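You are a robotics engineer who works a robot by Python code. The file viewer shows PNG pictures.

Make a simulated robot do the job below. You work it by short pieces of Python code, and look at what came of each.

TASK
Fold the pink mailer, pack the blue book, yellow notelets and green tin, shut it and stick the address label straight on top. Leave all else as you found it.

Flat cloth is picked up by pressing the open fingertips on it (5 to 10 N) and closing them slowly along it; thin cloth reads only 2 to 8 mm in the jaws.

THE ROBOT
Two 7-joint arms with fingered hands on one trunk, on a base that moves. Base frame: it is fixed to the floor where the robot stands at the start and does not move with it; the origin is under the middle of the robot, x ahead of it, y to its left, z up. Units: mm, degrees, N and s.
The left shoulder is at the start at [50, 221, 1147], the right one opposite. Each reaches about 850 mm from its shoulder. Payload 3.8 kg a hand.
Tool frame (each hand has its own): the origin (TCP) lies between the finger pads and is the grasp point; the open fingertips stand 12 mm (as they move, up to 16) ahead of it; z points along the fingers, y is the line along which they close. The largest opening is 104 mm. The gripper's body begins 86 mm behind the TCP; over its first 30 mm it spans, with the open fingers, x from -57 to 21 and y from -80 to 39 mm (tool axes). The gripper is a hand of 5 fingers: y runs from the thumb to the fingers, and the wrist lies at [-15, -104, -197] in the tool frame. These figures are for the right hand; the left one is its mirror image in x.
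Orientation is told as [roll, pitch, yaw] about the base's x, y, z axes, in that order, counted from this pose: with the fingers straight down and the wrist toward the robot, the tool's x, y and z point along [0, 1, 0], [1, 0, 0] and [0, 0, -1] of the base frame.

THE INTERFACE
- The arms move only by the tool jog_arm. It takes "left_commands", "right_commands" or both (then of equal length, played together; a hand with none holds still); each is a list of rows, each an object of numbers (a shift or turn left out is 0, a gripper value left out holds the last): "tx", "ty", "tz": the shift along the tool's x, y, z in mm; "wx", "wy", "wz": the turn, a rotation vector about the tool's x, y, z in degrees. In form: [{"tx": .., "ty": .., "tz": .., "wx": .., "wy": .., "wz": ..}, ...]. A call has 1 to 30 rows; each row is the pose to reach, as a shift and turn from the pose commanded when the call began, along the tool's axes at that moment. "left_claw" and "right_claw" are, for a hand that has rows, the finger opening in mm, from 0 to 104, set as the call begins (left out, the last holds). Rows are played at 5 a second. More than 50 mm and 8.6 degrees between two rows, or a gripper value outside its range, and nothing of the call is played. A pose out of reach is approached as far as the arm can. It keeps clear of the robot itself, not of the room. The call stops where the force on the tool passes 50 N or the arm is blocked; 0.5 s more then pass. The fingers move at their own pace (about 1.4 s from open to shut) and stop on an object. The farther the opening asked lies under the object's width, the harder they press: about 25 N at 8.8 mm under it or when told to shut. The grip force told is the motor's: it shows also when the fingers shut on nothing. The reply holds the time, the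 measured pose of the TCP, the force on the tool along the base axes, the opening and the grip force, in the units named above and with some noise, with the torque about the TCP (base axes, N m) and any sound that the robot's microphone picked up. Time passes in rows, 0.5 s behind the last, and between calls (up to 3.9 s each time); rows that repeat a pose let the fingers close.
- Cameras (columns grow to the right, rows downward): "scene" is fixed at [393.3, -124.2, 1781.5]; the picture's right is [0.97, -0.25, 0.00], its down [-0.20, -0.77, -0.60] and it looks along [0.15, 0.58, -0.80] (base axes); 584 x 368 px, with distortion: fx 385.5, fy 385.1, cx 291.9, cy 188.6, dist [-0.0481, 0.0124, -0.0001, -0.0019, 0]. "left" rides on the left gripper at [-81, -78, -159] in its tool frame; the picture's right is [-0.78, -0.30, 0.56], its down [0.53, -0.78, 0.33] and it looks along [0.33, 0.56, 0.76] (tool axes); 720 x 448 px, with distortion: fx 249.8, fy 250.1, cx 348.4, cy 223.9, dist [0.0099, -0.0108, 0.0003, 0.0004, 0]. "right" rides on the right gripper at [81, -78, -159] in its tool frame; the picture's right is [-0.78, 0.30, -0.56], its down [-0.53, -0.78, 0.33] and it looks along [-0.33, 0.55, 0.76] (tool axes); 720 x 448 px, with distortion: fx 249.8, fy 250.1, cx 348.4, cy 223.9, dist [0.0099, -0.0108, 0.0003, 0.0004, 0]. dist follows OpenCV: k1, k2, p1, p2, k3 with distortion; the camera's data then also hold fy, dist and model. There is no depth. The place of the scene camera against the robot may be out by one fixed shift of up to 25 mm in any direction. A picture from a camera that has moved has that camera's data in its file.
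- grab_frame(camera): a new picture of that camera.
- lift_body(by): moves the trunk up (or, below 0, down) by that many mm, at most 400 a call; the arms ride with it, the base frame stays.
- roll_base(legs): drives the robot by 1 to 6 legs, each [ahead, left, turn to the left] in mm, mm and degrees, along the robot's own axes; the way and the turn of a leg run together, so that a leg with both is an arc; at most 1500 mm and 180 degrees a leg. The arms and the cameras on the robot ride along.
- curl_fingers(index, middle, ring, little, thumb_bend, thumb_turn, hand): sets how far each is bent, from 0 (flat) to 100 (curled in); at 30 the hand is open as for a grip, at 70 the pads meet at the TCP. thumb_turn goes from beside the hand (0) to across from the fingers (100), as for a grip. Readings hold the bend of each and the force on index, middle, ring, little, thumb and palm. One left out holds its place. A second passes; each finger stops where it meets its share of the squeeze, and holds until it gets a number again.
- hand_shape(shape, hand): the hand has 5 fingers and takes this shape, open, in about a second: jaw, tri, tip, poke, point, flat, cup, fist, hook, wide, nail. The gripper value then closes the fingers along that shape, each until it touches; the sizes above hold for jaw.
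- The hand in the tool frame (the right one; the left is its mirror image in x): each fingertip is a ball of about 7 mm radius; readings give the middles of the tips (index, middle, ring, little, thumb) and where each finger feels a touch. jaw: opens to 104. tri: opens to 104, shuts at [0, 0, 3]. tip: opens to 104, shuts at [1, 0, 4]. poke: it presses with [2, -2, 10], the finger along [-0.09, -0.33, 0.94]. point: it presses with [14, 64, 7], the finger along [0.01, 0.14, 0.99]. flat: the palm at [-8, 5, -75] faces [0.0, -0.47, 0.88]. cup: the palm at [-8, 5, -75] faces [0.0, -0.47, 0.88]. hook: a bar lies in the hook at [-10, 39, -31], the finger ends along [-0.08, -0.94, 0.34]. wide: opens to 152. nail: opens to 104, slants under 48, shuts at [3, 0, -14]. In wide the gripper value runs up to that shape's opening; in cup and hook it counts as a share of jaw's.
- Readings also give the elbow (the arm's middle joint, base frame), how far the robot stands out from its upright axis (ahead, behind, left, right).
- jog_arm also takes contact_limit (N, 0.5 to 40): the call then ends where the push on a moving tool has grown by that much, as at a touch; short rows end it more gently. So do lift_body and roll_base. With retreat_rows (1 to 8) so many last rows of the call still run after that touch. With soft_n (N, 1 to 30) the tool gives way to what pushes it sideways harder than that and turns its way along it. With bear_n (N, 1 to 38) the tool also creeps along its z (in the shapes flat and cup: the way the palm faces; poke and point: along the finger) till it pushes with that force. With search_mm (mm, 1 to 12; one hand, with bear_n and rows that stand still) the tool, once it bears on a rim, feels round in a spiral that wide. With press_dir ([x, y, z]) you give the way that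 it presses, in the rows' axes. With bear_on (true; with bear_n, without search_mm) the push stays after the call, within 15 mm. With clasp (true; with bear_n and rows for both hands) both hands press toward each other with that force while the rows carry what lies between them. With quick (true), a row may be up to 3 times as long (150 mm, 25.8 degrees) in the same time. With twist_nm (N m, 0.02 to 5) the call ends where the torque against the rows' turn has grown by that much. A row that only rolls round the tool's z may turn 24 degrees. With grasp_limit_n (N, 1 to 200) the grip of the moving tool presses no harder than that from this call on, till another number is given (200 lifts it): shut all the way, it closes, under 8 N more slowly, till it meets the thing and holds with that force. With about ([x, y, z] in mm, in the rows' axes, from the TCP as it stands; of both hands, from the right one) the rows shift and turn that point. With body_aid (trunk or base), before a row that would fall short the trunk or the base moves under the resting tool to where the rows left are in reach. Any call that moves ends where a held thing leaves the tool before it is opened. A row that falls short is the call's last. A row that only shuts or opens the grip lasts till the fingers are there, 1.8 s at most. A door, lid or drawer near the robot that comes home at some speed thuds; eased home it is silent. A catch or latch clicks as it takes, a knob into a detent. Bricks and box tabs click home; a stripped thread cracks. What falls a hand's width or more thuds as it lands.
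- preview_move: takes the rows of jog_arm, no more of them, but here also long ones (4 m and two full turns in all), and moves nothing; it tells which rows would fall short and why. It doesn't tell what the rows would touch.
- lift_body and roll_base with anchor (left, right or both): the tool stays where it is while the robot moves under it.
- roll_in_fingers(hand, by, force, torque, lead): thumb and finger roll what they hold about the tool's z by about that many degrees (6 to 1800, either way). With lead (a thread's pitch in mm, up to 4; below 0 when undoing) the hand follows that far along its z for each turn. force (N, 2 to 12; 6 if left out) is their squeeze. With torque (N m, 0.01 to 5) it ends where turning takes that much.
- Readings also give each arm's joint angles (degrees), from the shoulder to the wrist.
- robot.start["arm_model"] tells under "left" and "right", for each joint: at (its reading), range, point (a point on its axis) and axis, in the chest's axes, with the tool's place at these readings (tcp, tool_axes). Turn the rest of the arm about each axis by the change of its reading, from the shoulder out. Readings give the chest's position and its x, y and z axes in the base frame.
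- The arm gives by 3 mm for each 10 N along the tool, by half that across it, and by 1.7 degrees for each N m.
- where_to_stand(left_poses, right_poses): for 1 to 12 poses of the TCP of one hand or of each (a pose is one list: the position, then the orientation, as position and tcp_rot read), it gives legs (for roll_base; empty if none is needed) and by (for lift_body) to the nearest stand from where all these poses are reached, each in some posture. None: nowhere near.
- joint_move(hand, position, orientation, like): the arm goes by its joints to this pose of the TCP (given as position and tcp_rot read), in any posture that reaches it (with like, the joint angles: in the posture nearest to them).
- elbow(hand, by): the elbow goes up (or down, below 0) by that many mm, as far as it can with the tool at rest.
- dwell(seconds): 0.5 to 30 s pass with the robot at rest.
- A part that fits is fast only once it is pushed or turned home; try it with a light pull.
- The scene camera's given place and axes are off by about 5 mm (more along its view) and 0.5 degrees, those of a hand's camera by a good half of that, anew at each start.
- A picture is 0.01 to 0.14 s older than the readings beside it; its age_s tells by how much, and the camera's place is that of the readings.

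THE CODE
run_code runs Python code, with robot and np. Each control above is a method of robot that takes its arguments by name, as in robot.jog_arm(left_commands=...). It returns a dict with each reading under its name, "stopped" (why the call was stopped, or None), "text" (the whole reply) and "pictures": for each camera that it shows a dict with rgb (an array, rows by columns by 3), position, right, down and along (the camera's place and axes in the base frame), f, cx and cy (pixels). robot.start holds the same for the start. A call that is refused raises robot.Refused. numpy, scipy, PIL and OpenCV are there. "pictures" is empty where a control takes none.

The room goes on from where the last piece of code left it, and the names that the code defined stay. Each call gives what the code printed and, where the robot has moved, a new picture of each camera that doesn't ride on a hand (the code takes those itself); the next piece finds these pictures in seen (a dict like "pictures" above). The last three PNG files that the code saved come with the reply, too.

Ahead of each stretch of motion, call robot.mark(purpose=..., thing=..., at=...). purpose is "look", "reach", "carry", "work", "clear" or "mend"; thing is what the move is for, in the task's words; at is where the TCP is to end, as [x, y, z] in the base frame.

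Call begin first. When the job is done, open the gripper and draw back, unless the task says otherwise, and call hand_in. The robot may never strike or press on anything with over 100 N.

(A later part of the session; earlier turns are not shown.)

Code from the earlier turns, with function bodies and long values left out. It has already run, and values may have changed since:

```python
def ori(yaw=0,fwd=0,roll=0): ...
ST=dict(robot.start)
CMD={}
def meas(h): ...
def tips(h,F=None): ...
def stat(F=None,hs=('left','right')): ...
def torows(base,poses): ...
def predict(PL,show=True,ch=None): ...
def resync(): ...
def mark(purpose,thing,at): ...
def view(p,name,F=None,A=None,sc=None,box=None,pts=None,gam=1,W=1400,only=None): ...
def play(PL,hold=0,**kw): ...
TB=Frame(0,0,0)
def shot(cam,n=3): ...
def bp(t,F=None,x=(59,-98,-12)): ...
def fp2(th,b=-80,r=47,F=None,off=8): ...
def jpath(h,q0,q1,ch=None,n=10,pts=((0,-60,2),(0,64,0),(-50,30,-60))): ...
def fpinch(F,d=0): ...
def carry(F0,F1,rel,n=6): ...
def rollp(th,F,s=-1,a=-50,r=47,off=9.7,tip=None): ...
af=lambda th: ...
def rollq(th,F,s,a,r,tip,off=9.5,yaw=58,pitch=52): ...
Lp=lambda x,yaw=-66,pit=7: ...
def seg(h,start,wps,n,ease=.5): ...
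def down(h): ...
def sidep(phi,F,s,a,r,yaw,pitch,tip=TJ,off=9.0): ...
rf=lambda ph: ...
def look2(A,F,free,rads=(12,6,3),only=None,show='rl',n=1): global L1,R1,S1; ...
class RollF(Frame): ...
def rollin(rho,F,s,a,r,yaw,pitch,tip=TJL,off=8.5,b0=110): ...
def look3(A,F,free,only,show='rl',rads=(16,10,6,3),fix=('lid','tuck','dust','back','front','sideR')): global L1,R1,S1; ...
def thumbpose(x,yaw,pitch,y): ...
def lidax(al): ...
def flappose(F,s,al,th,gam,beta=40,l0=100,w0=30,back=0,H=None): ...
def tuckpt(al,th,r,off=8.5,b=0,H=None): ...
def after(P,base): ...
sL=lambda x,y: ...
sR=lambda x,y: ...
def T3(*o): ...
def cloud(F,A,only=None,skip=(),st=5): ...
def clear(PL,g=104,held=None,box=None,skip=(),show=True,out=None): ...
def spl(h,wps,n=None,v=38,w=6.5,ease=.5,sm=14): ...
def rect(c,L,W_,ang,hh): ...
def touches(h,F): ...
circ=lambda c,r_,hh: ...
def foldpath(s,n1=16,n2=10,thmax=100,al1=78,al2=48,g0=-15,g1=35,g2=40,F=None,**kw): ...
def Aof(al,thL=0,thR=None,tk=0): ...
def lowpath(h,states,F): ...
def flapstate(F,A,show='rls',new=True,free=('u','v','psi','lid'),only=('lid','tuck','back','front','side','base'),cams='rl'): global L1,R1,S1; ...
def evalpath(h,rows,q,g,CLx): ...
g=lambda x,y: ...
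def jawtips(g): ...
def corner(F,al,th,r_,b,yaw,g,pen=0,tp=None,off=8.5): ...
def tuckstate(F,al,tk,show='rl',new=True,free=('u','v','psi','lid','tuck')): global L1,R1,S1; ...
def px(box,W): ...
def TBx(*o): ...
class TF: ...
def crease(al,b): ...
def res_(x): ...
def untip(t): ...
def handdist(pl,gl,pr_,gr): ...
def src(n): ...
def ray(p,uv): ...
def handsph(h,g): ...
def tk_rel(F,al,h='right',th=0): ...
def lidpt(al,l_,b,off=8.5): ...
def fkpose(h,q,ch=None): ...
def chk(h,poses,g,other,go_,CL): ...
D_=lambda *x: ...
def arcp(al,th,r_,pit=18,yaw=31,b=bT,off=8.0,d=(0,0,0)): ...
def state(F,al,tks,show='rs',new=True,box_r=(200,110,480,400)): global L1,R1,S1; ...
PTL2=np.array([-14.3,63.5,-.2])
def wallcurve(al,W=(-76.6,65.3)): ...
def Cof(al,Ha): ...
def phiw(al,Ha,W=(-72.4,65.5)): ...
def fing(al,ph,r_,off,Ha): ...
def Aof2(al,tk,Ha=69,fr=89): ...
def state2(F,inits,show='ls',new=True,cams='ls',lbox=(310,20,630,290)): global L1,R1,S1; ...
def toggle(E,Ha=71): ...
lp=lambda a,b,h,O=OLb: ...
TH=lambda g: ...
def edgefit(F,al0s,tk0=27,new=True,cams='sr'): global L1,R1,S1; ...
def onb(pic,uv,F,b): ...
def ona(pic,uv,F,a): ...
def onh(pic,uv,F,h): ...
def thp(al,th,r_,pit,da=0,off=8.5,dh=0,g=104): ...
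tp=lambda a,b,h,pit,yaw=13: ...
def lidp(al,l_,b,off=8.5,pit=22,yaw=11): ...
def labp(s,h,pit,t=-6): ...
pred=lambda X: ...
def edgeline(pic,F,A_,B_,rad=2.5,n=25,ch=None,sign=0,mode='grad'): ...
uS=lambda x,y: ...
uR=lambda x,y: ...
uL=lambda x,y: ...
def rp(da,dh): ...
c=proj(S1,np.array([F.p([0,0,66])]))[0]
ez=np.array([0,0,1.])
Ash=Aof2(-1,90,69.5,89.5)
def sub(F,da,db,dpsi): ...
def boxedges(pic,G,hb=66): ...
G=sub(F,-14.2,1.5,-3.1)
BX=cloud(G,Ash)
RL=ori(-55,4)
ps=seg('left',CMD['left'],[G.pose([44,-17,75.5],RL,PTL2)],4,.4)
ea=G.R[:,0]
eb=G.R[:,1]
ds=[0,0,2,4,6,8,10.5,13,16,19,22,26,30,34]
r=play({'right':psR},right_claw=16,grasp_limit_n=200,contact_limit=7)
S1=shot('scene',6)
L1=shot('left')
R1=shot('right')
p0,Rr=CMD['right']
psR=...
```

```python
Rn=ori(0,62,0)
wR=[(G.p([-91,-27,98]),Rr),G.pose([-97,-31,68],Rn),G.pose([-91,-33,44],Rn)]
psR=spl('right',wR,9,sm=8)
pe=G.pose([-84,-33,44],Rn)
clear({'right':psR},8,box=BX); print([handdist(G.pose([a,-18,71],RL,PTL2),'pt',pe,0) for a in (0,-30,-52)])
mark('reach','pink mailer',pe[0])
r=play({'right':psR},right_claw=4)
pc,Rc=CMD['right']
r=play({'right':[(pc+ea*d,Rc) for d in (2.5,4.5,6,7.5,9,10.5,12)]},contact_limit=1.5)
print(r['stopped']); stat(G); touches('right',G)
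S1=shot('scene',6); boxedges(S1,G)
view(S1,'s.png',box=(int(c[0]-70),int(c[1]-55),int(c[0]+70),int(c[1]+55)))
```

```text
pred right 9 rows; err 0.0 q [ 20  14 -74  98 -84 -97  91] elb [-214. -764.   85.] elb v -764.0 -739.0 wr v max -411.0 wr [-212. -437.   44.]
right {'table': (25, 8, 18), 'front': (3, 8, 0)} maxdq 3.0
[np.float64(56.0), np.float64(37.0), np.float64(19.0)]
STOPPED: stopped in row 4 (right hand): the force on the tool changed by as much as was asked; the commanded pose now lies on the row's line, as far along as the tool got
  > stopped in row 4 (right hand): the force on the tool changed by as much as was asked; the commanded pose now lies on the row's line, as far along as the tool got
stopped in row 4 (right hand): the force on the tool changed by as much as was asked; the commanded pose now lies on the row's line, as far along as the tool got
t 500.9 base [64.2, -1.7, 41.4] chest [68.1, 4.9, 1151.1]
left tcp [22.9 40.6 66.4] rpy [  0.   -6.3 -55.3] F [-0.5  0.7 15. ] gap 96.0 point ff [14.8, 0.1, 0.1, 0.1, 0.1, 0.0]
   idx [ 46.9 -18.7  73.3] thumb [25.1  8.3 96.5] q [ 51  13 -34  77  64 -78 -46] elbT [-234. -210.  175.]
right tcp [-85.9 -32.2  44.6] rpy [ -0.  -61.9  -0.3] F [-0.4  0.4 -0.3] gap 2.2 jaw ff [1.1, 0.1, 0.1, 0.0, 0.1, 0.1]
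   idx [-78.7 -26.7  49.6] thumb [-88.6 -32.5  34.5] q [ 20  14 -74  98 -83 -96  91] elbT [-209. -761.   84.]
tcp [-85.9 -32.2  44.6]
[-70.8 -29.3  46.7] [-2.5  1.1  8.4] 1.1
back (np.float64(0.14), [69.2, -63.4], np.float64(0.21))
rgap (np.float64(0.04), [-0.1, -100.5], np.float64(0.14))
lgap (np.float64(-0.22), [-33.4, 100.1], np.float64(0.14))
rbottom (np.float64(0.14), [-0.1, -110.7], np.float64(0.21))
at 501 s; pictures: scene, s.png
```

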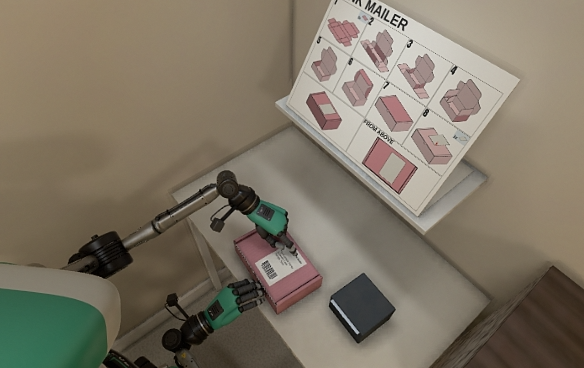

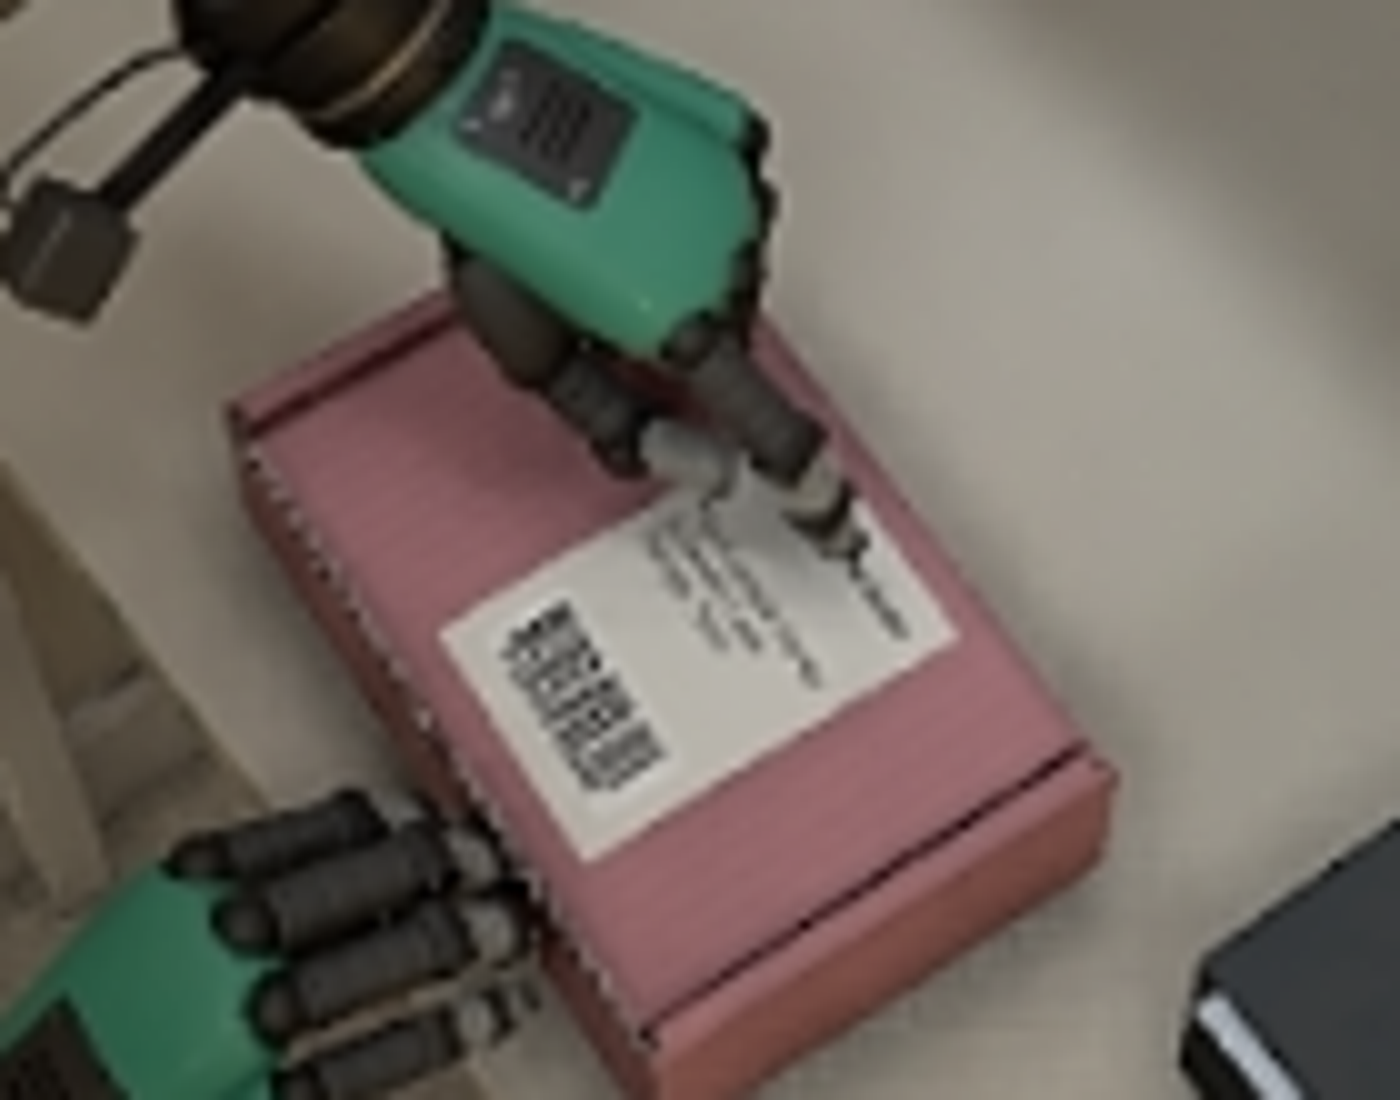

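```python
CMD['left']=(meas('left')[0],CMD['left'][1]); pl0,Rl_=CMD['left']
psL=[(pl0-ea*d,Rl_) for d in (2,5,9,14,19,24,28,30)]
mark('work','address label',psL[-1][0])
r=play({'left':psL},bear_n=10,press_dir=down('left'),bear_on=True)
print(r['stopped']); stat(G); touches('left',G)
S1=shot('scene',6); L1=shot('left'); boxedges(S1,G)
print('far edge',edgeline(S1,G,[58,-20,66],[58,-54,66],ch=[0,1,0],rad=1.5))
print('right edge',edgeline(S1,G,[55,-57,66],[-52,-56,64],ch=[0,1,0],rad=1.5))
print('near edge',edgeline(S1,G,[-56.5,16,64],[-56.5,-52,64],ch=[0,1,0],rad=1.5))
view(S1,'s.png',box=(int(c[0]-70),int(c[1]-55),int(c[0]+70),int(c[1]+55)))
view(L1,'l.png',box=(250,100,560,340))
```

```text
None
t 503.0 base [64.2, -1.7, 41.4] chest [69.7, 5.2, 1150.9]
left tcp [-7.7 41.8 66.3] rpy [  0.1  -5.9 -54.7] F [ 3.9  0.5 11. ] gap 0.0 point ff [11.2, 0.0, 0.0, 0.0, 0.1, 0.0]
   idx [ 15.9 -17.3  72.1] thumb [-5.2  9.4 96.2] q [ 46  17 -33  87  64 -79 -42] elbT [-256. -195.  161.]
right tcp [-86.  -32.3  44.1] rpy [ -0.1 -61.8  -0.2] F [-3.   0.3 -0.2] gap 3.0 jaw ff [2.5, 0.5, 0.0, 0.0, 0.0, 0.1]
   idx [-78.3 -25.4  50.4] thumb [-88.7 -32.5  34. ] q [ 20  14 -74  98 -83 -96  91] elbT [-209. -764.   84.]
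tcp [-7.7 41.8 66.3]
[ 17.1 -22.2  68.7] [-1.8  4.3  3.8] 11.2
back (np.float64(0.35), [68.9, -63.0], np.float64(0.26))
rgap (np.float64(0.04), [-0.1, -100.5], np.float64(0.14))
lgap (np.float64(-7.75), [-34.7, 97.8], np.float64(1.18))
rbottom (np.float64(0.12), [1.0, -110.7], np.float64(0.2))
far edge (np.float64(-1.2), [57.9, -37.0], np.float64(0.1))
right edge (np.float64(-0.71), [1.5, -56.5], np.float64(0.2))
near edge (np.float64(-1.1), [-57.3, -18.0], np.float64(0.18))
at 503 s; pictures: scene, s.png, l.png
```

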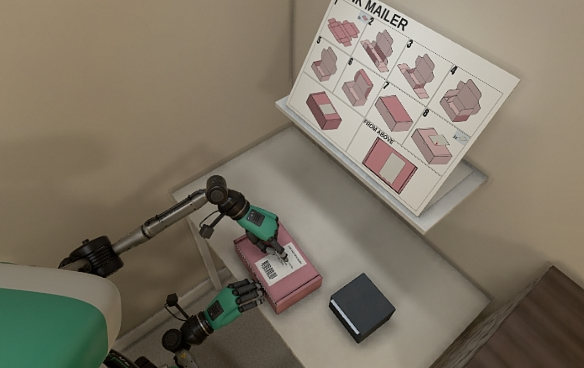

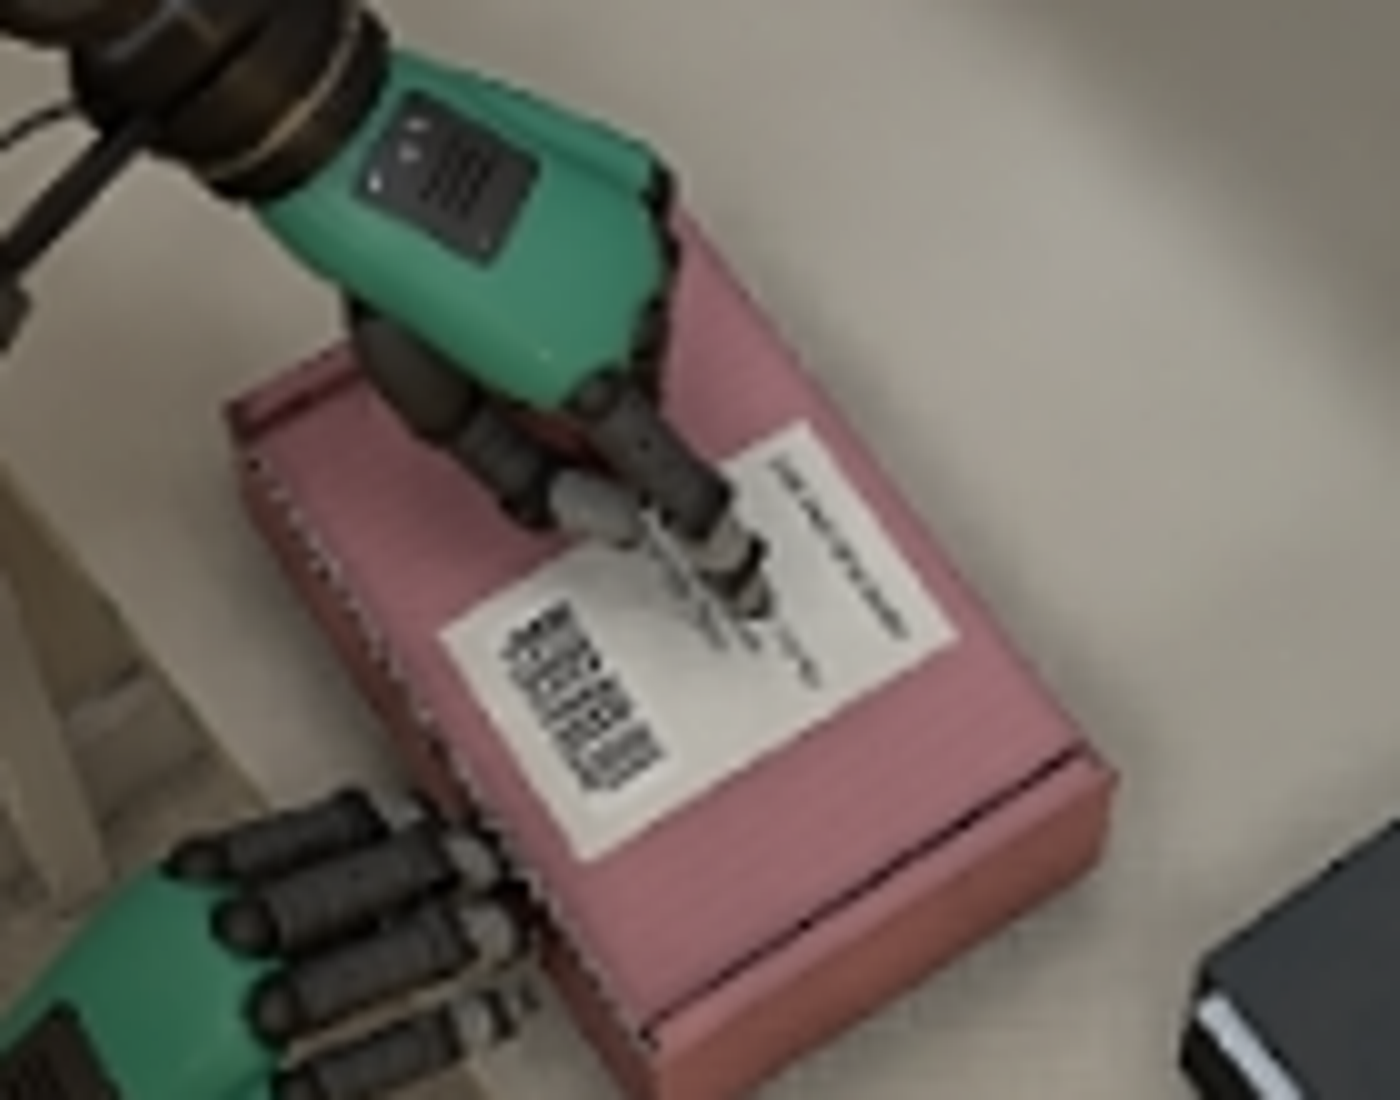

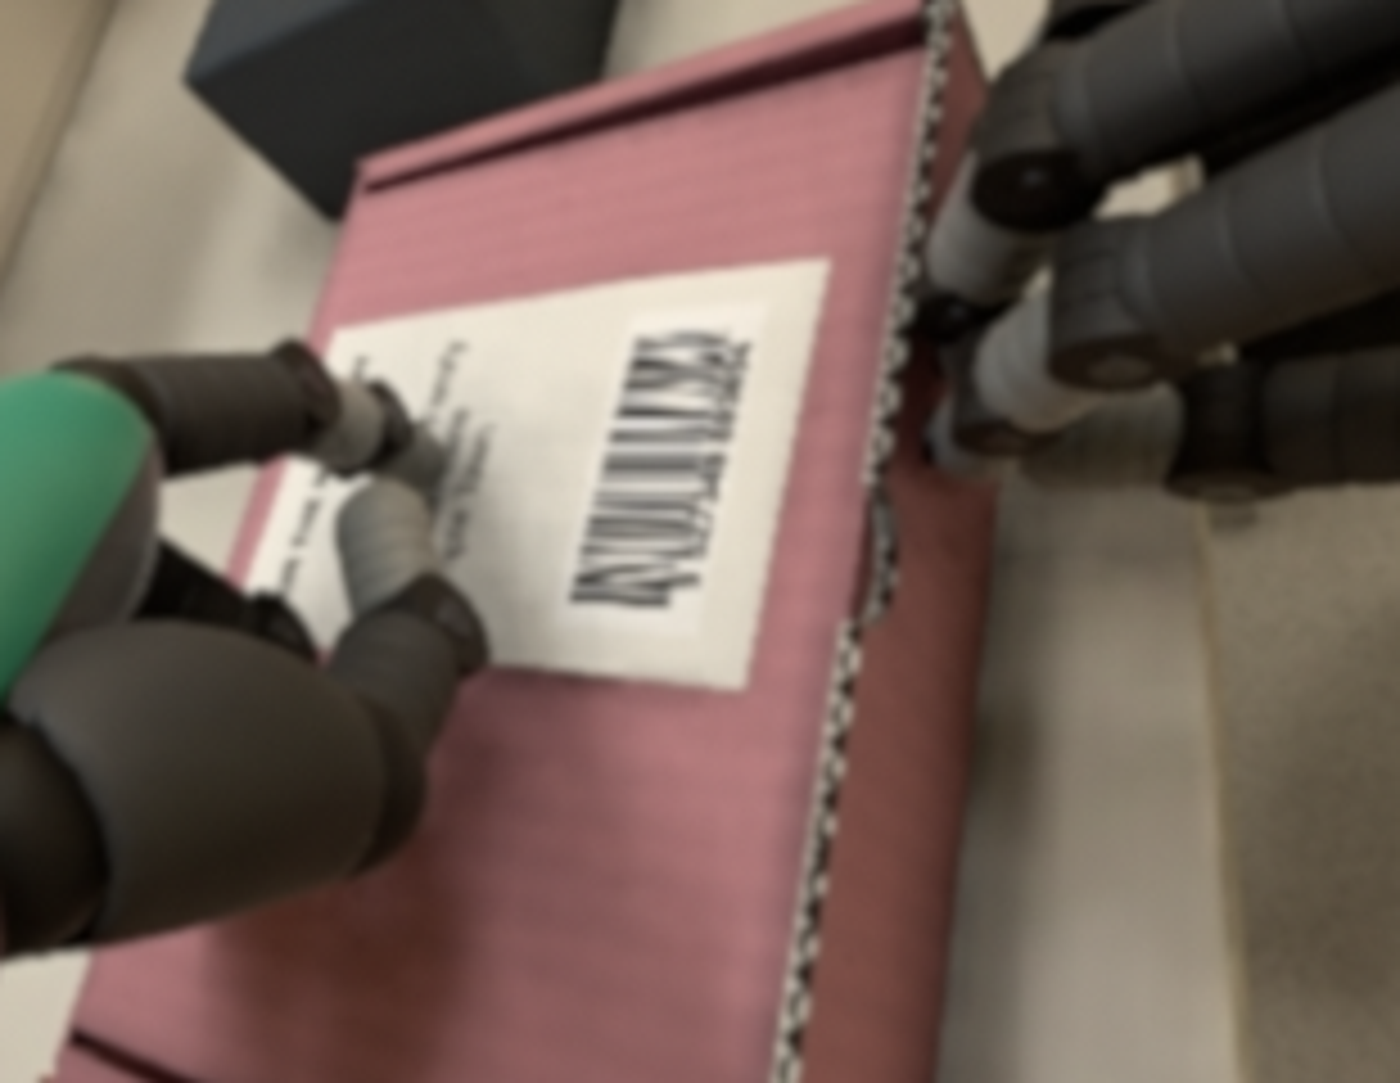

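```python
CMD['left']=(meas('left')[0],CMD['left'][1]); pl0,Rl_=CMD['left']
ds=[2,5,9,13,17,21,25,29,33,37,41,45,49,53,57,61,64,67,68.5,68.5,68.5]
psL=[(pl0-ea*d+eb*min(d/20,1)*1.5,Rl_) for d in ds]
mark('work','address label',psL[-1][0])
r=play({'left':psL},bear_n=12,press_dir=down('left'),bear_on=True)
print(r['stopped']); stat(G); touches('left',G)
S1=shot('scene',6); L1=shot('left'); boxedges(S1,G)
print('far edge',edgeline(S1,G,[58,15,66],[58,-54,66],ch=[0,1,0],rad=1.5))
print('right edge',edgeline(S1,G,[55,-57,66],[-52,-56,64],ch=[0,1,0],rad=1.5))
view(S1,'s.png',box=(int(c[0]-70),int(c[1]-55),int(c[0]+70),int(c[1]+55)))
view(L1,'l.png',box=(180,100,520,360))
```

```text
None
t 507.5 base [64.3, -1.7, 41.4] chest [69.8, 5.2, 1150.9]
left tcp [-75.9  43.   62.4] rpy [  0.2  -6.  -54.7] F [ 4.5 -0.9 11.3] gap 96.0 point ff [11.9, 0.1, 0.0, 0.0, 0.0, 0.0]
   idx [-51.2 -16.4  70.2] thumb [-73.3  10.6  92.3] q [ 36  26 -30 104  65 -79 -38] elbT [-316. -167.  142.]
right tcp [-86.1 -33.1  44. ] rpy [ -0.1 -61.8  -0.2] F [-4.  -1.2 -0.4] gap 3.5 jaw ff [3.4, 0.0, 0.1, 0.0, 0.0, 0.1]
   idx [-78.3 -26.2  50.3] thumb [-88.8 -33.4  33.9] q [ 20  14 -74  98 -83 -96  91] elbT [-209. -764.   84.]
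tcp [-75.9  43.   62.4]
[-49.2 -19.   64.4] [0.1 2.7 6.1] 11.9
back (np.float64(0.09), [68.9, -63.5], np.float64(0.2))
rgap (np.float64(0.06), [-0.1, -100.4], np.float64(0.14))
lgap (np.float64(7.5), [-33.5, 99.0], np.float64(3.35))
rbottom (np.float64(0.19), [1.0, -110.7], np.float64(0.22))
far edge (np.float64(-1.06), [58.2, -19.5], np.float64(0.16))
right edge (np.float64(-0.63), [1.5, -56.9], np.float64(0.16))
at 508 s; pictures: scene, s.png, l.png
```

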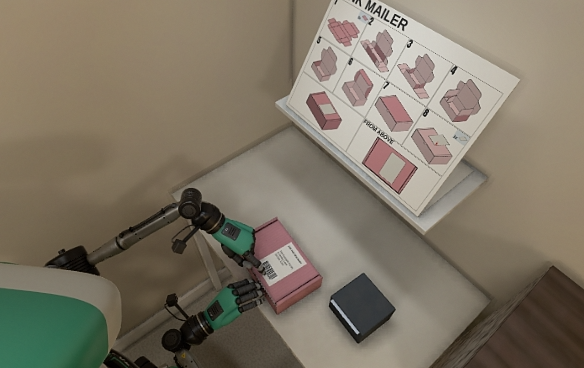

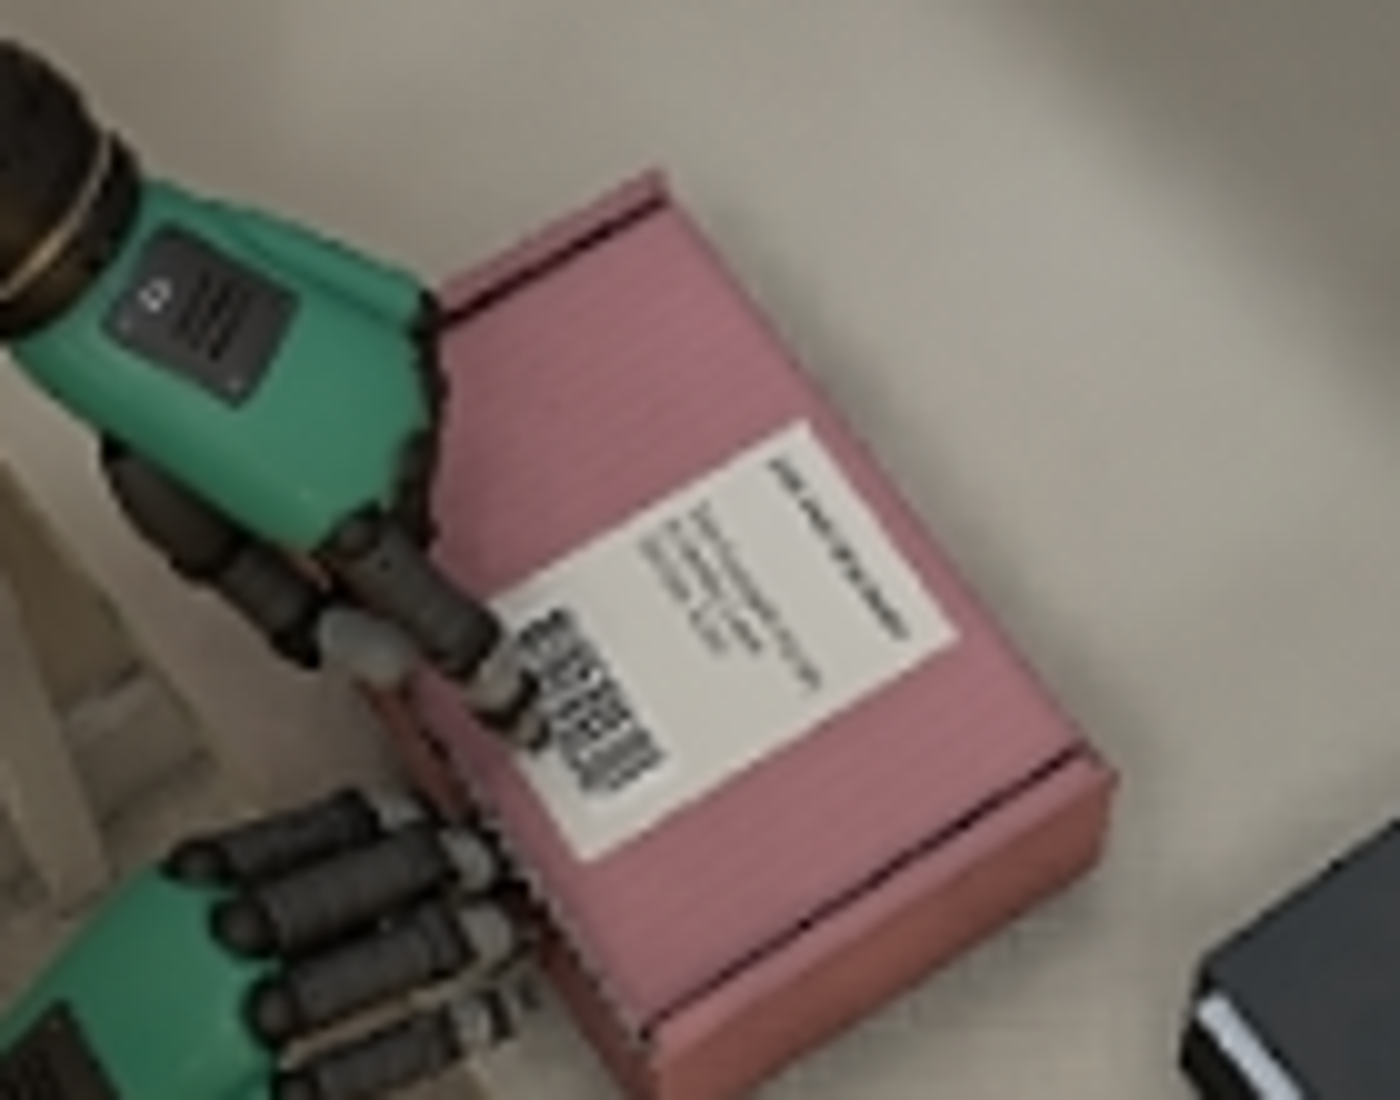

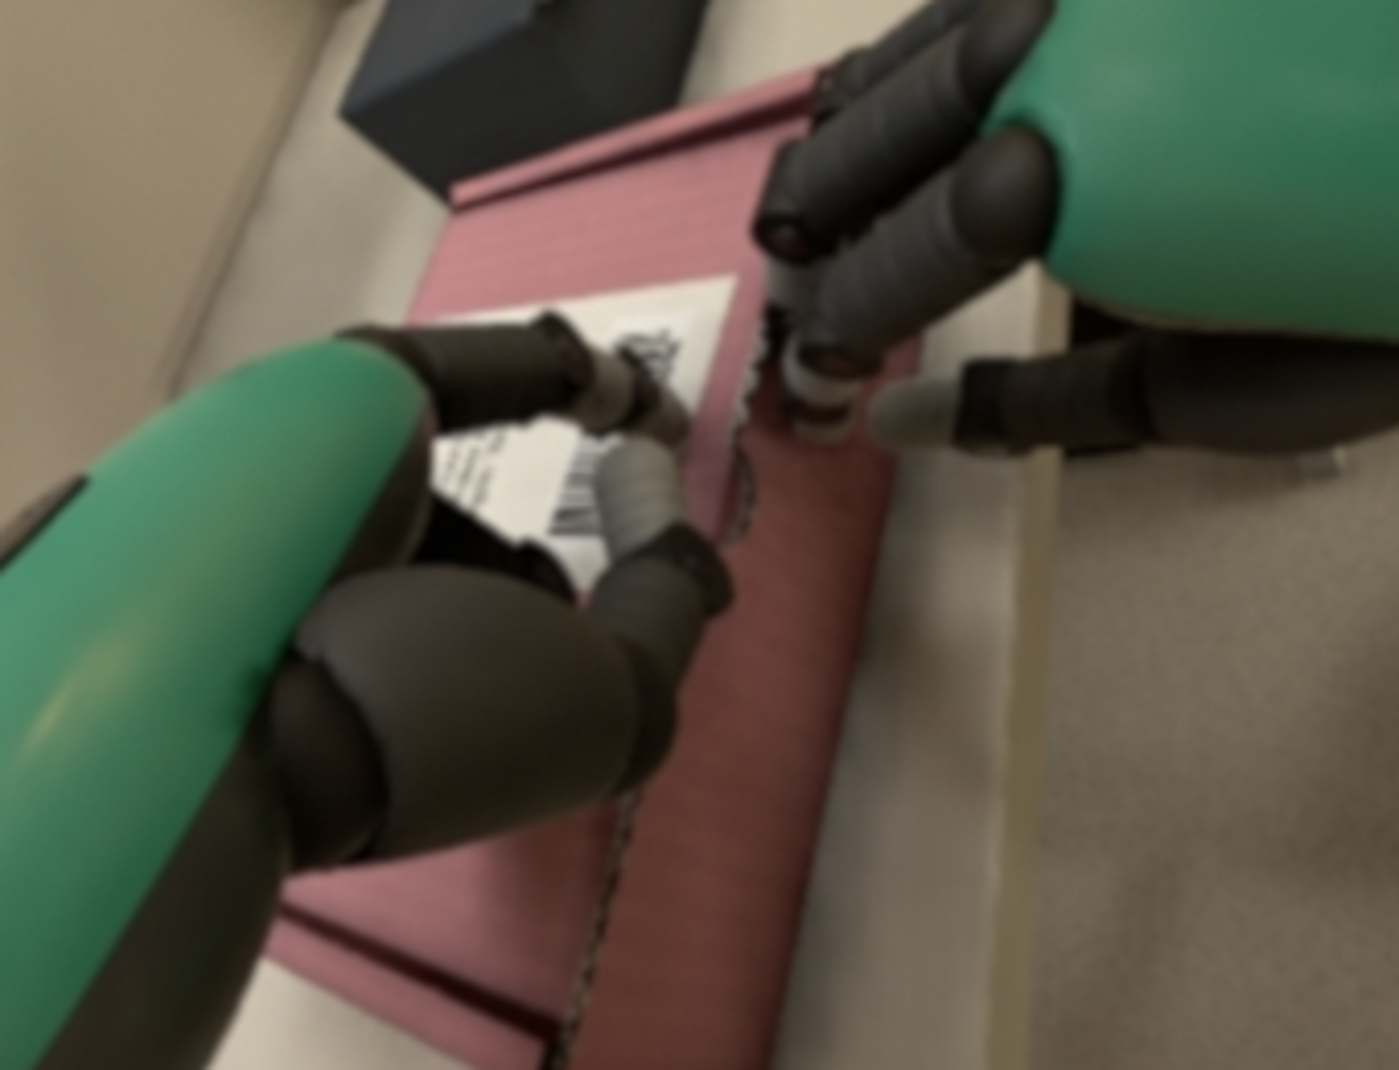

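```python
for b_ in (8,-44):
    print(b_,[handdist(G.pose([a,b_,70.5],RL,PTL2),'pt',meas('right'),3) for a in (0,-30,-45,-52)])
    predict({'left':[G.pose([a,b_,72],RL,PTL2) for a in (-50,0,53,0,-52)]})
RL2=ori(-65,4)
print([handdist(G.pose([a,-44,70.5],RL2,PTL2),'pt',meas('right'),3) for a in (0,-30,-45,-52)])
```

```text
8 [np.float64(74.0), np.float64(49.0), np.float64(38.0), np.float64(34.0)]
pred left 5 rows; err 0.0 q [ 38  28 -29 102  67 -82 -39] elb [-313. -160.  148.] elb v -202.0 -160.0 wr v max -233.0 wr [ -11. -233.  257.]
-44 [np.float64(43.0), np.float64(19.0), np.float64(11.0), np.float64(9.0)]
pred left 5 rows; err 0.0 q [ 37  24 -34 105  62 -81 -33] elb [-305. -178.  140.] elb v -221.0 -178.0 wr v max -284.0 wr [ -16. -284.  257.]
[np.float64(52.0), np.float64(27.0), np.float64(18.0), np.float64(14.0)]
at 508 s; pictures: none, as the robot has not moved
```

```python
def stroke(b_,withR=None,N=10):
    global r
    CMD['left']=(meas('left')[0]-ez*3,CMD['left'][1])
    t0=G.inv(CMD['left'][0]+CMD['left'][1]@np.array(PTL2))
    w=[G.pose([t0[0]+1,t0[1],82],RL,PTL2),G.pose([t0[0]+20,t0[1]*.7+b_*.3,89],RL,PTL2),G.pose([42,b_,89],RL,PTL2),G.pose([52,b_,78],RL,PTL2)]
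    ps=spl('left',w,10,sm=6)
    mark('reach','address label',ps[-1][0])
    PL={'left':ps}
    if withR is not None: PL['right']=withR
    r=play(PL)
    if r['stopped']: return
    t1=tips('left',G)[0]; print('hover',t1.round(1),np.round(ST['left_force'],1))
    pl0,Rl_=CMD['left']; sh=ea*(52.5-t1[0])+eb*(b_-t1[1])
    ds=[0,0,0,0,2,6]+list(np.arange(11,100,5.5))+[102,104,104]
    ps=[(pl0+sh-ea*d,Rl_) for d in ds]
    mark('work','address label',ps[-1][0]-ez*8)
    r=play({'left':ps},bear_n=N,press_dir=down('left'),bear_on=True)
stroke(8)
print(r['stopped']); stat(G); touches('left',G)
S1=shot('scene',6); boxedges(S1,G)
print('far edge',edgeline(S1,G,[58,15,66],[58,-54,66],ch=[0,1,0],rad=1.5))
print('right edge',edgeline(S1,G,[55,-57,66],[-52,-56,64],ch=[0,1,0],rad=1.5))
view(S1,'s.png',box=(int(c[0]-70),int(c[1]-55),int(c[0]+70),int(c[1]+55)))
```

```text
left off 7.5 mm 0.5 deg, force 1.0
hover [48.6 10.4 71.4] [-0.4 -0.8  0.5]
None
t 515.6 base [64.2, -1.7, 41.4] chest [69.7, 5.0, 1152.1]
left tcp [-72.1  67.9  61.9] rpy [ -0.   -5.8 -54.5] F [2.9 1.9 9.3] gap 96.3 point ff [9.9, 0.0, 0.2, 0.0, 0.0, 0.1]
   idx [-47.6  10.2  68.6] thumb [-69.3  35.4  91.8] q [ 36  27 -28 102  67 -80 -40] elbT [-318. -162.  147.]
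right tcp [-83.8 -32.   43.8] rpy [ -0.1 -61.8  -0.2] F [0.5 0.  0.4] gap 3.5 jaw ff [0.0, 0.0, 0.1, 0.0, 0.1, 0.0]
   idx [-76.1 -25.2  50.1] thumb [-86.5 -32.3  33.7] q [ 20  14 -74  98 -83 -96  91] elbT [-208. -762.   85.]
tcp [-72.1  67.9  61.9]
[-45.8   7.9  63.4] [0.2 2.4 5.5] 9.9
back (np.float64(8.6), [68.5, -63.8], np.float64(2.19))
rgap (np.float64(1.1), [2.5, -99.2], np.float64(0.16))
lgap (np.float64(5.69), [-32.5, 99.1], np.float64(2.77))
rbottom (np.float64(1.14), [2.5, -109.4], np.float64(0.25))
far edge (np.float64(4.59), [60.8, -19.7], np.float64(2.67))
right edge (np.float64(0.26), [1.6, -55.6], np.float64(0.19))
at 516 s; pictures: scene, s.png
```

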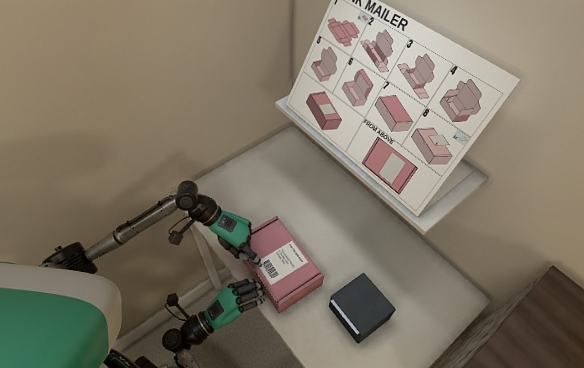

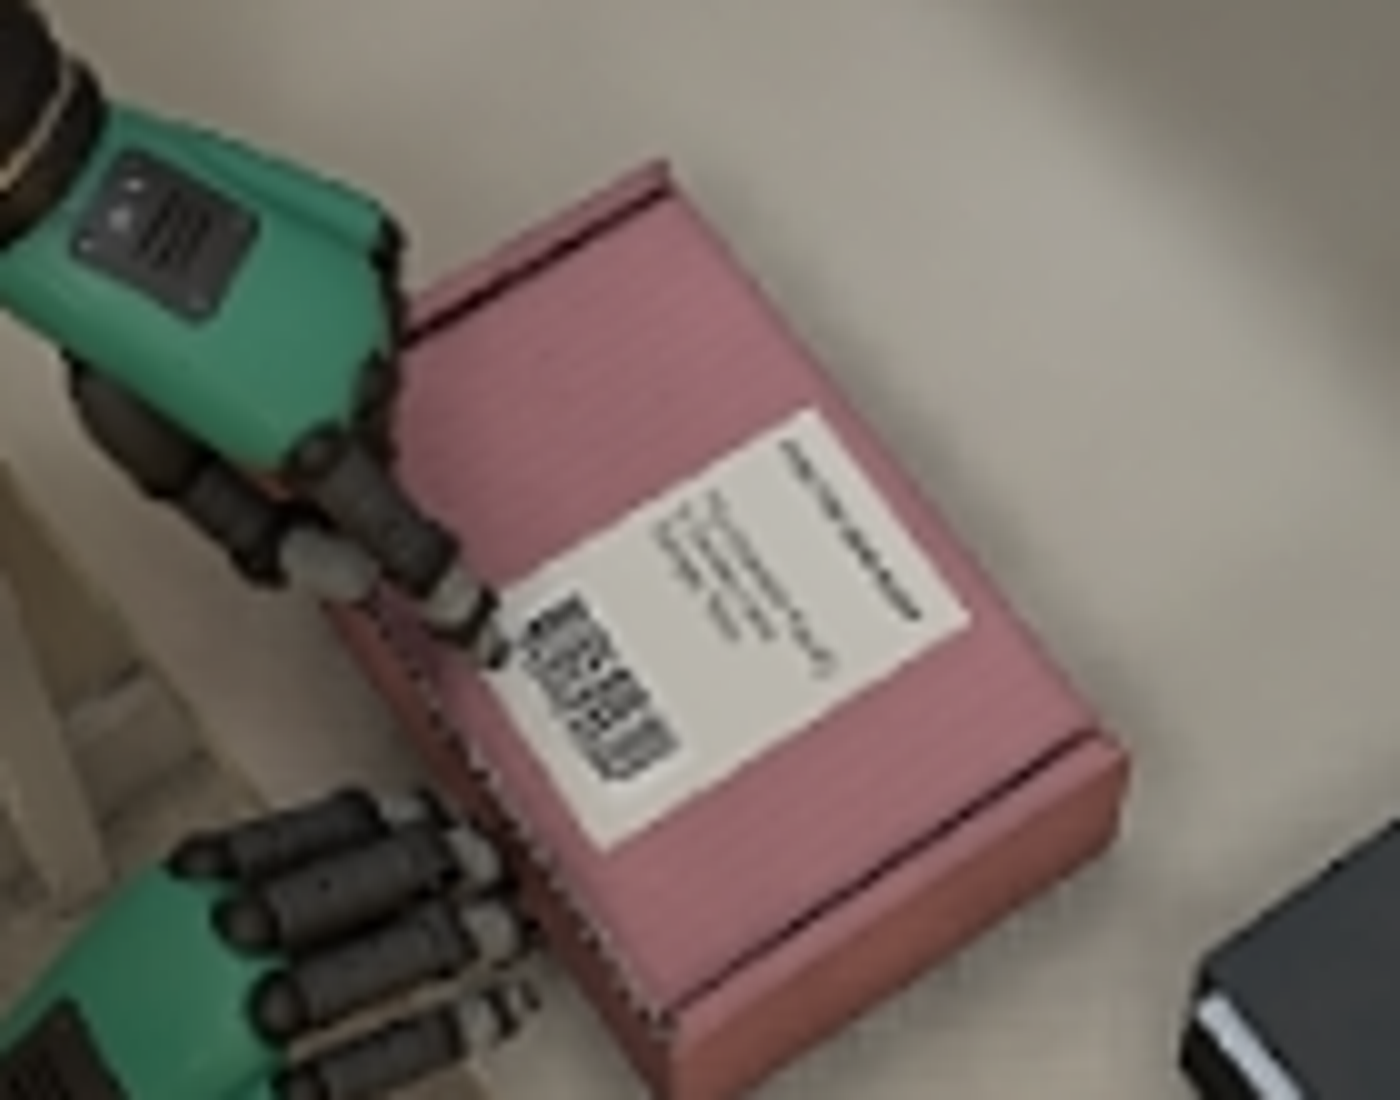

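```python
G0=G; G=sub(G0,4,1.1,1.05)
boxedges(S1,G)
print('far edge',edgeline(S1,G,[58,15,66],[58,-54,66],ch=[0,1,0],rad=1.2))
print('right edge',edgeline(S1,G,[55,-57,66],[-52,-56,64],ch=[0,1,0],rad=1.2))
BX=cloud(G,Ash); ea=G.R[:,0]; eb=G.R[:,1]
CMD['right']=meas('right'); p0,Rr=CMD['right']
wR=[(p0-ea*22+ez*10,Rr),G.pose([-135,-70,95],ori(5,55,0)),G.pose([-165,-150,160],ori(10,42,0))]
psRr=spl('right',wR,10,sm=8)
clear({'right':psRr},60,box=BX)
print(robot.preview_move(right_commands=torows(CMD['right'],psRr))['text'])
```

```text
back (np.float64(-0.5), [69.5, -63.4], np.float64(0.22))
rgap (np.float64(0.05), [-0.1, -100.3], np.float64(0.16))
lgap (np.float64(3.83), [-33.5, 98.9], np.float64(2.81))
rbottom (np.float64(0.1), [-0.1, -110.4], np.float64(0.23))
far edge (np.float64(-1.26), [58.9, -19.4], np.float64(0.08))
right edge (np.float64(-0.83), [1.5, -56.6], np.float64(0.19))
pred right 10 rows; err 31.9 q [  33   35  -91  144  -63 -115   74] elb [-147. -848.  134.] elb v -873.0 -763.0 wr v max -436.0 wr [-276. -554.  207.]
right {'table': (10, 0, 18), 'front': (8, 0, 0)} maxdq 14.0
right hand would fall short: row 7, 8, 9, 10 (row 7: the arm would meet the robot's body; short by 16.0 mm and 2.0 degrees; the last pose is in reach with the trunk moved by 100.0 mm; with body_aid the robot looks for a place from which the rows are in reach)
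right fingertips at the last pose, as now bent (base frame): [[376.0, 139.0, 942.0], [385.0, 124.0, 942.0], [393.0, 109.0, 945.0], [393.0, 92.0, 955.0], [367.0, 126.0, 930.0]]
at 516 s; pictures: scene
```

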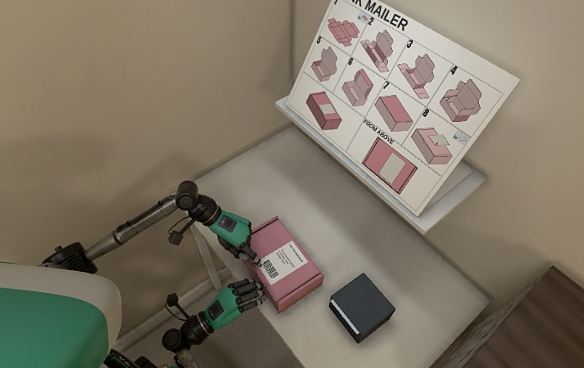

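```python
cands={}
for nm,(x,Rn) in {'A':([-100,-170,185],ori(0,35,0)),'B':([-105,-200,170],ori(5,40,0)),'C':([-90,-190,200],ori(10,25,0)),'D':([-115,-160,200],ori(0,50,0))}.items():
    wR=[(p0-ea*22+ez*14,Rr),G.pose([-112,-65,105],ori(0,55,0)),G.pose(x,Rn)]
    ps=spl('right',wR,11,sm=8); cands[nm]=ps
    print(nm); clear({'right':ps[2:]},60,box=BX)
    print(robot.preview_move(right_commands=torows(CMD['right'],ps))['text'][:200])
```

```text
A
pred right 9 rows; err 37.6 q [  32   31  -65  144  -44 -115   64] elb [-138. -832.  133.] elb v -844.0 -778.0 wr v max -449.0 wr [-189. -537.  271.]
right {'table': (40, 0, 18), 'front': (35, 0, 0)} maxdq 10.0
right hand would fall short: row 9, 10, 11 (row 9: joint 4 at its end (1 is at the shoulder); short by 18.0 mm and 3.0 degrees; the last pose is in reach with the trunk moved by 100.0 mm; with body_ai
B
pred right 9 rows; err 49.5 q [  43   47  -86  144  -45 -115   84] elb [-110. -890.  189.] elb v -890.0 -780.0 wr v max -451.0 wr [-203. -575.  206.]
right {'table': (44, 0, 18), 'front': (38, 0, 0)} maxdq 21.0
right hand would fall short: row 8, 9, 10, 11 (row 8: joint 4 at its end (1 is at the shoulder); short by 9.0 mm and 1.0 degrees; the last pose is in reach with the trunk moved by 100.0 mm; with body_
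C
pred right 9 rows; err 62.8 q [  69   48  -71  144   14 -113   84] elb [ -48. -877.  270.] elb v -877.0 -786.0 wr v max -457.0 wr [-121. -563.  338.]
right {} maxdq 28.0
right hand would fall short: row 7, 8, 9, 10, 11 (row 7: joint 4 at its end (1 is at the shoulder); short by 8.0 mm and 1.0 degrees; the last pose is in reach with the trunk moved by 150.0 mm; with bo
D
pred right 9 rows; err 19.1 q [  30   34  -77  144  -66 -113   66] elb [-150. -846.  132.] elb v -854.0 -778.0 wr v max -449.0 wr [-232. -543.  231.]
right {'table': (40, 0, 18), 'front': (35, 0, 0)} maxdq 11.0
right hand would fall short: row 10, 11 (row 10: joint 4 at its end (1 is at the shoulder); short by 17.0 mm and 1.0 degrees; the last pose is in reach with the trunk moved by 50.0 mm; with body_aid t
at 516 s; pictures: scene
```

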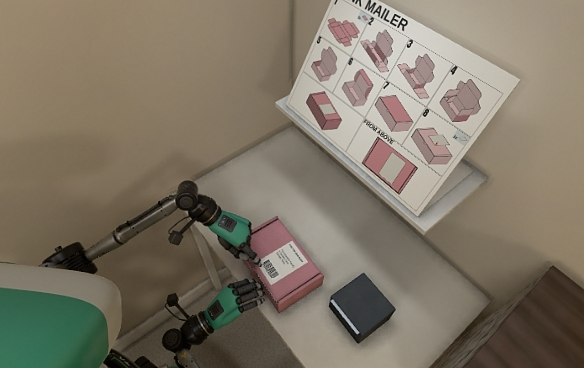

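```python
for nm,(x,Rn) in {'E':([-115,-90,190],ori(0,58,0)),'F':([-110,-110,200],ori(-5,62,0))}.items():
    wR=[(p0-ea*22+ez*16,Rr),G.pose([-114,-55,115],ori(0,60,0)),G.pose(x,Rn)]
    ps=spl('right',wR,10,sm=8); cands[nm]=ps
    print(nm); clear({'right':ps[5:]},104,box=BX)
    print(robot.preview_move(right_commands=torows(CMD['right'],ps))['text'][:200])
    print([handdist(G.pose([a,-44,70.5],RL,PTL2),'pt',ps[-1],104) for a in (52,0,-30,-45,-52)])
    print([G.inv(p).round() for p,_ in ps])
```

```text
E
pred right 5 rows; err 0.0 q [ 20  22 -71 134 -80 -99  64] elb [-203. -805.   95.] elb v -805.0 -795.0 wr v max -470.0 wr [-235. -497.  206.]
right {} maxdq 4.0
every row is in reach
right fingertips at the last pose, as now bent (base frame): [[403.0, 211.0, 974.0], [409.0, 195.0, 974.0], [413.0, 178.0, 977.0], [408.0, 160.0, 984.0], [395.0, 201.0, 959.0]]
[np.float64(92.0), np.float64(93.0), np.float64(74.0), np.float64(61.0), np.float64(55.0)]
[array([-97., -32.,  51.]), array([-105.,  -34.,   61.]), array([-110.,  -38.,   74.]), array([-112.,  -45.,   93.]), array([-114.,  -54.,  113.]), array([-114.,  -63.,  132.]), array([-114.,  -72.,  151.]), array([-115.,  -79.,  166.]), array([-115.,  -85.,  180.]), array([-115.,  -90.,  190.])]
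F
pred right 5 rows; err 0.0 q [  20   23  -71  133  -85 -101   64] elb [-201. -809.   96.] elb v -809.0 -797.0 wr v max -473.0 wr [-231. -498.  200.]
right {} maxdq 4.0
every row is in reach
right fingertips at the last pose, as now bent (base frame): [[415.0, 193.0, 985.0], [420.0, 177.0, 985.0], [422.0, 160.0, 987.0], [415.0, 142.0, 994.0], [407.0, 185.0, 969.0]]
[np.float64(117.0), np.float64(93.0), np.float64(66.0), np.float64(53.0), np.float64(47.0)]
[array([-97., -32.,  51.]), array([-106.,  -34.,   62.]), array([-111.,  -40.,   79.]), array([-113.,  -49.,   99.]), array([-113.,  -59.,  119.]), array([-113.,  -71.,  140.]), array([-112.,  -84.,  159.]), array([-111.,  -95.,  176.]), array([-110., -104.,  191.]), array([-110., -110.,  200.])]
at 516 s; pictures: scene
```

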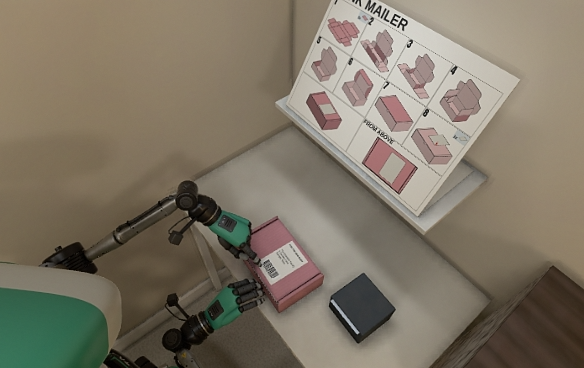

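```python
b_=-44
CMD['right']=meas('right'); p0,Rr=CMD['right']
psR=seg('right',CMD['right'],[(p0-eb*26-ea*1.0,Rr)],10,.6)
CMD['left']=(meas('left')[0]+G.R@np.array([-2.8,2,-8]),CMD['left'][1])
t0=G.inv(CMD['left'][0]+CMD['left'][1]@np.array(PTL2)); print(t0)
w=[G.pose([t0[0]+2,t0[1]-1,82],RL,PTL2),G.pose([t0[0]+22,t0[1]*.7+b_*.3,90],RL,PTL2),G.pose([44,b_,90],RL,PTL2),G.pose([52,b_,79],RL,PTL2)]
ps=spl('left',w,10,sm=6)
mark('reach','address label',ps[-1][0])
r=play({'left':ps,'right':psR})
t1=tips('left',G)[0]; print('hover',t1.round(1),np.round(ST['left_force'],1),np.round(ST['right_force'],1))
if not r['stopped'] and t1[2]>74.5 and abs(t1[0]-52)<4:
    pl0,Rl_=CMD['left']; sh=ea*min(0,52.5-t1[0])
    ds=[0,0,0,0,2,6]+list(np.arange(11,100,5.5))+[102,104,104]
    ps=[(pl0+sh-ea*d,Rl_) for d in ds]
    mark('work','address label',ps[-1][0]-ez*8)
    r=play({'left':ps},bear_n=10,press_dir=down('left'))
print(r['stopped']); stat(G); touches('left',G)
S1=shot('scene',6); boxedges(S1,G)
print('far edge',edgeline(S1,G,[58.5,15,66],[58.5,-54,66],ch=[0,1,0],rad=1.2))
view(S1,'s.png',box=(int(c[0]-70),int(c[1]-55),int(c[0]+70),int(c[1]+55)))
```

```text
[-54.13333741   9.67044746  59.05665448]
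  left off 2.3 mm 0.2 deg, force 0.6
  right off 4.6 mm 0.0 deg, force 0.6
hover [ 51.4 -44.4  79.7] [-0.1 -0.5  0.3] [ 0.6  0.2 -0.1]
None
t 524.3 base [64.2, -1.7, 41.4] chest [69.6, 4.9, 1152.5]
left tcp [-73.7  11.9  61. ] rpy [ -0.1  -5.3 -54.5] F [2.9 0.9 9.6] gap 96.1 point ff [10.1, 0.1, 0.0, 0.0, 0.1, 0.0]
   idx [-49.1 -46.1  66.6] thumb [-70.8 -20.8  90.7] q [ 39  26 -37 105  63 -76 -31] elbT [-304. -168.  148.]
right tcp [-93.9 -57.2  42.3] rpy [ -0.1 -61.8  -1.2] F [ 0.8 -0.4 -0.2] gap 3.5 jaw ff [0.0, 0.0, 0.1, 0.0, 0.0, 0.0]
   idx [-86.1 -50.5  48.6] thumb [-96.6 -57.4  32.2] q [ 19  18 -74 102 -84 -97  92] elbT [-212. -787.   90.]
tcp [-73.7  11.9  61. ]
[-46.  -49.5  62.3] [0.6 4.1 4.7] 10.1
back (np.float64(-0.08), [67.2, -63.6], np.float64(0.18))
rgap (np.float64(-0.43), [-0.1, -100.1], np.float64(0.13))
lgap (np.float64(-3.18), [-33.5, 99.1], np.float64(3.05))
rbottom (np.float64(-0.27), [-0.1, -110.2], np.float64(0.23))
far edge (np.float64(-1.66), [57.0, -19.7], np.float64(0.13))
at 524 s; pictures: scene, s.png
```

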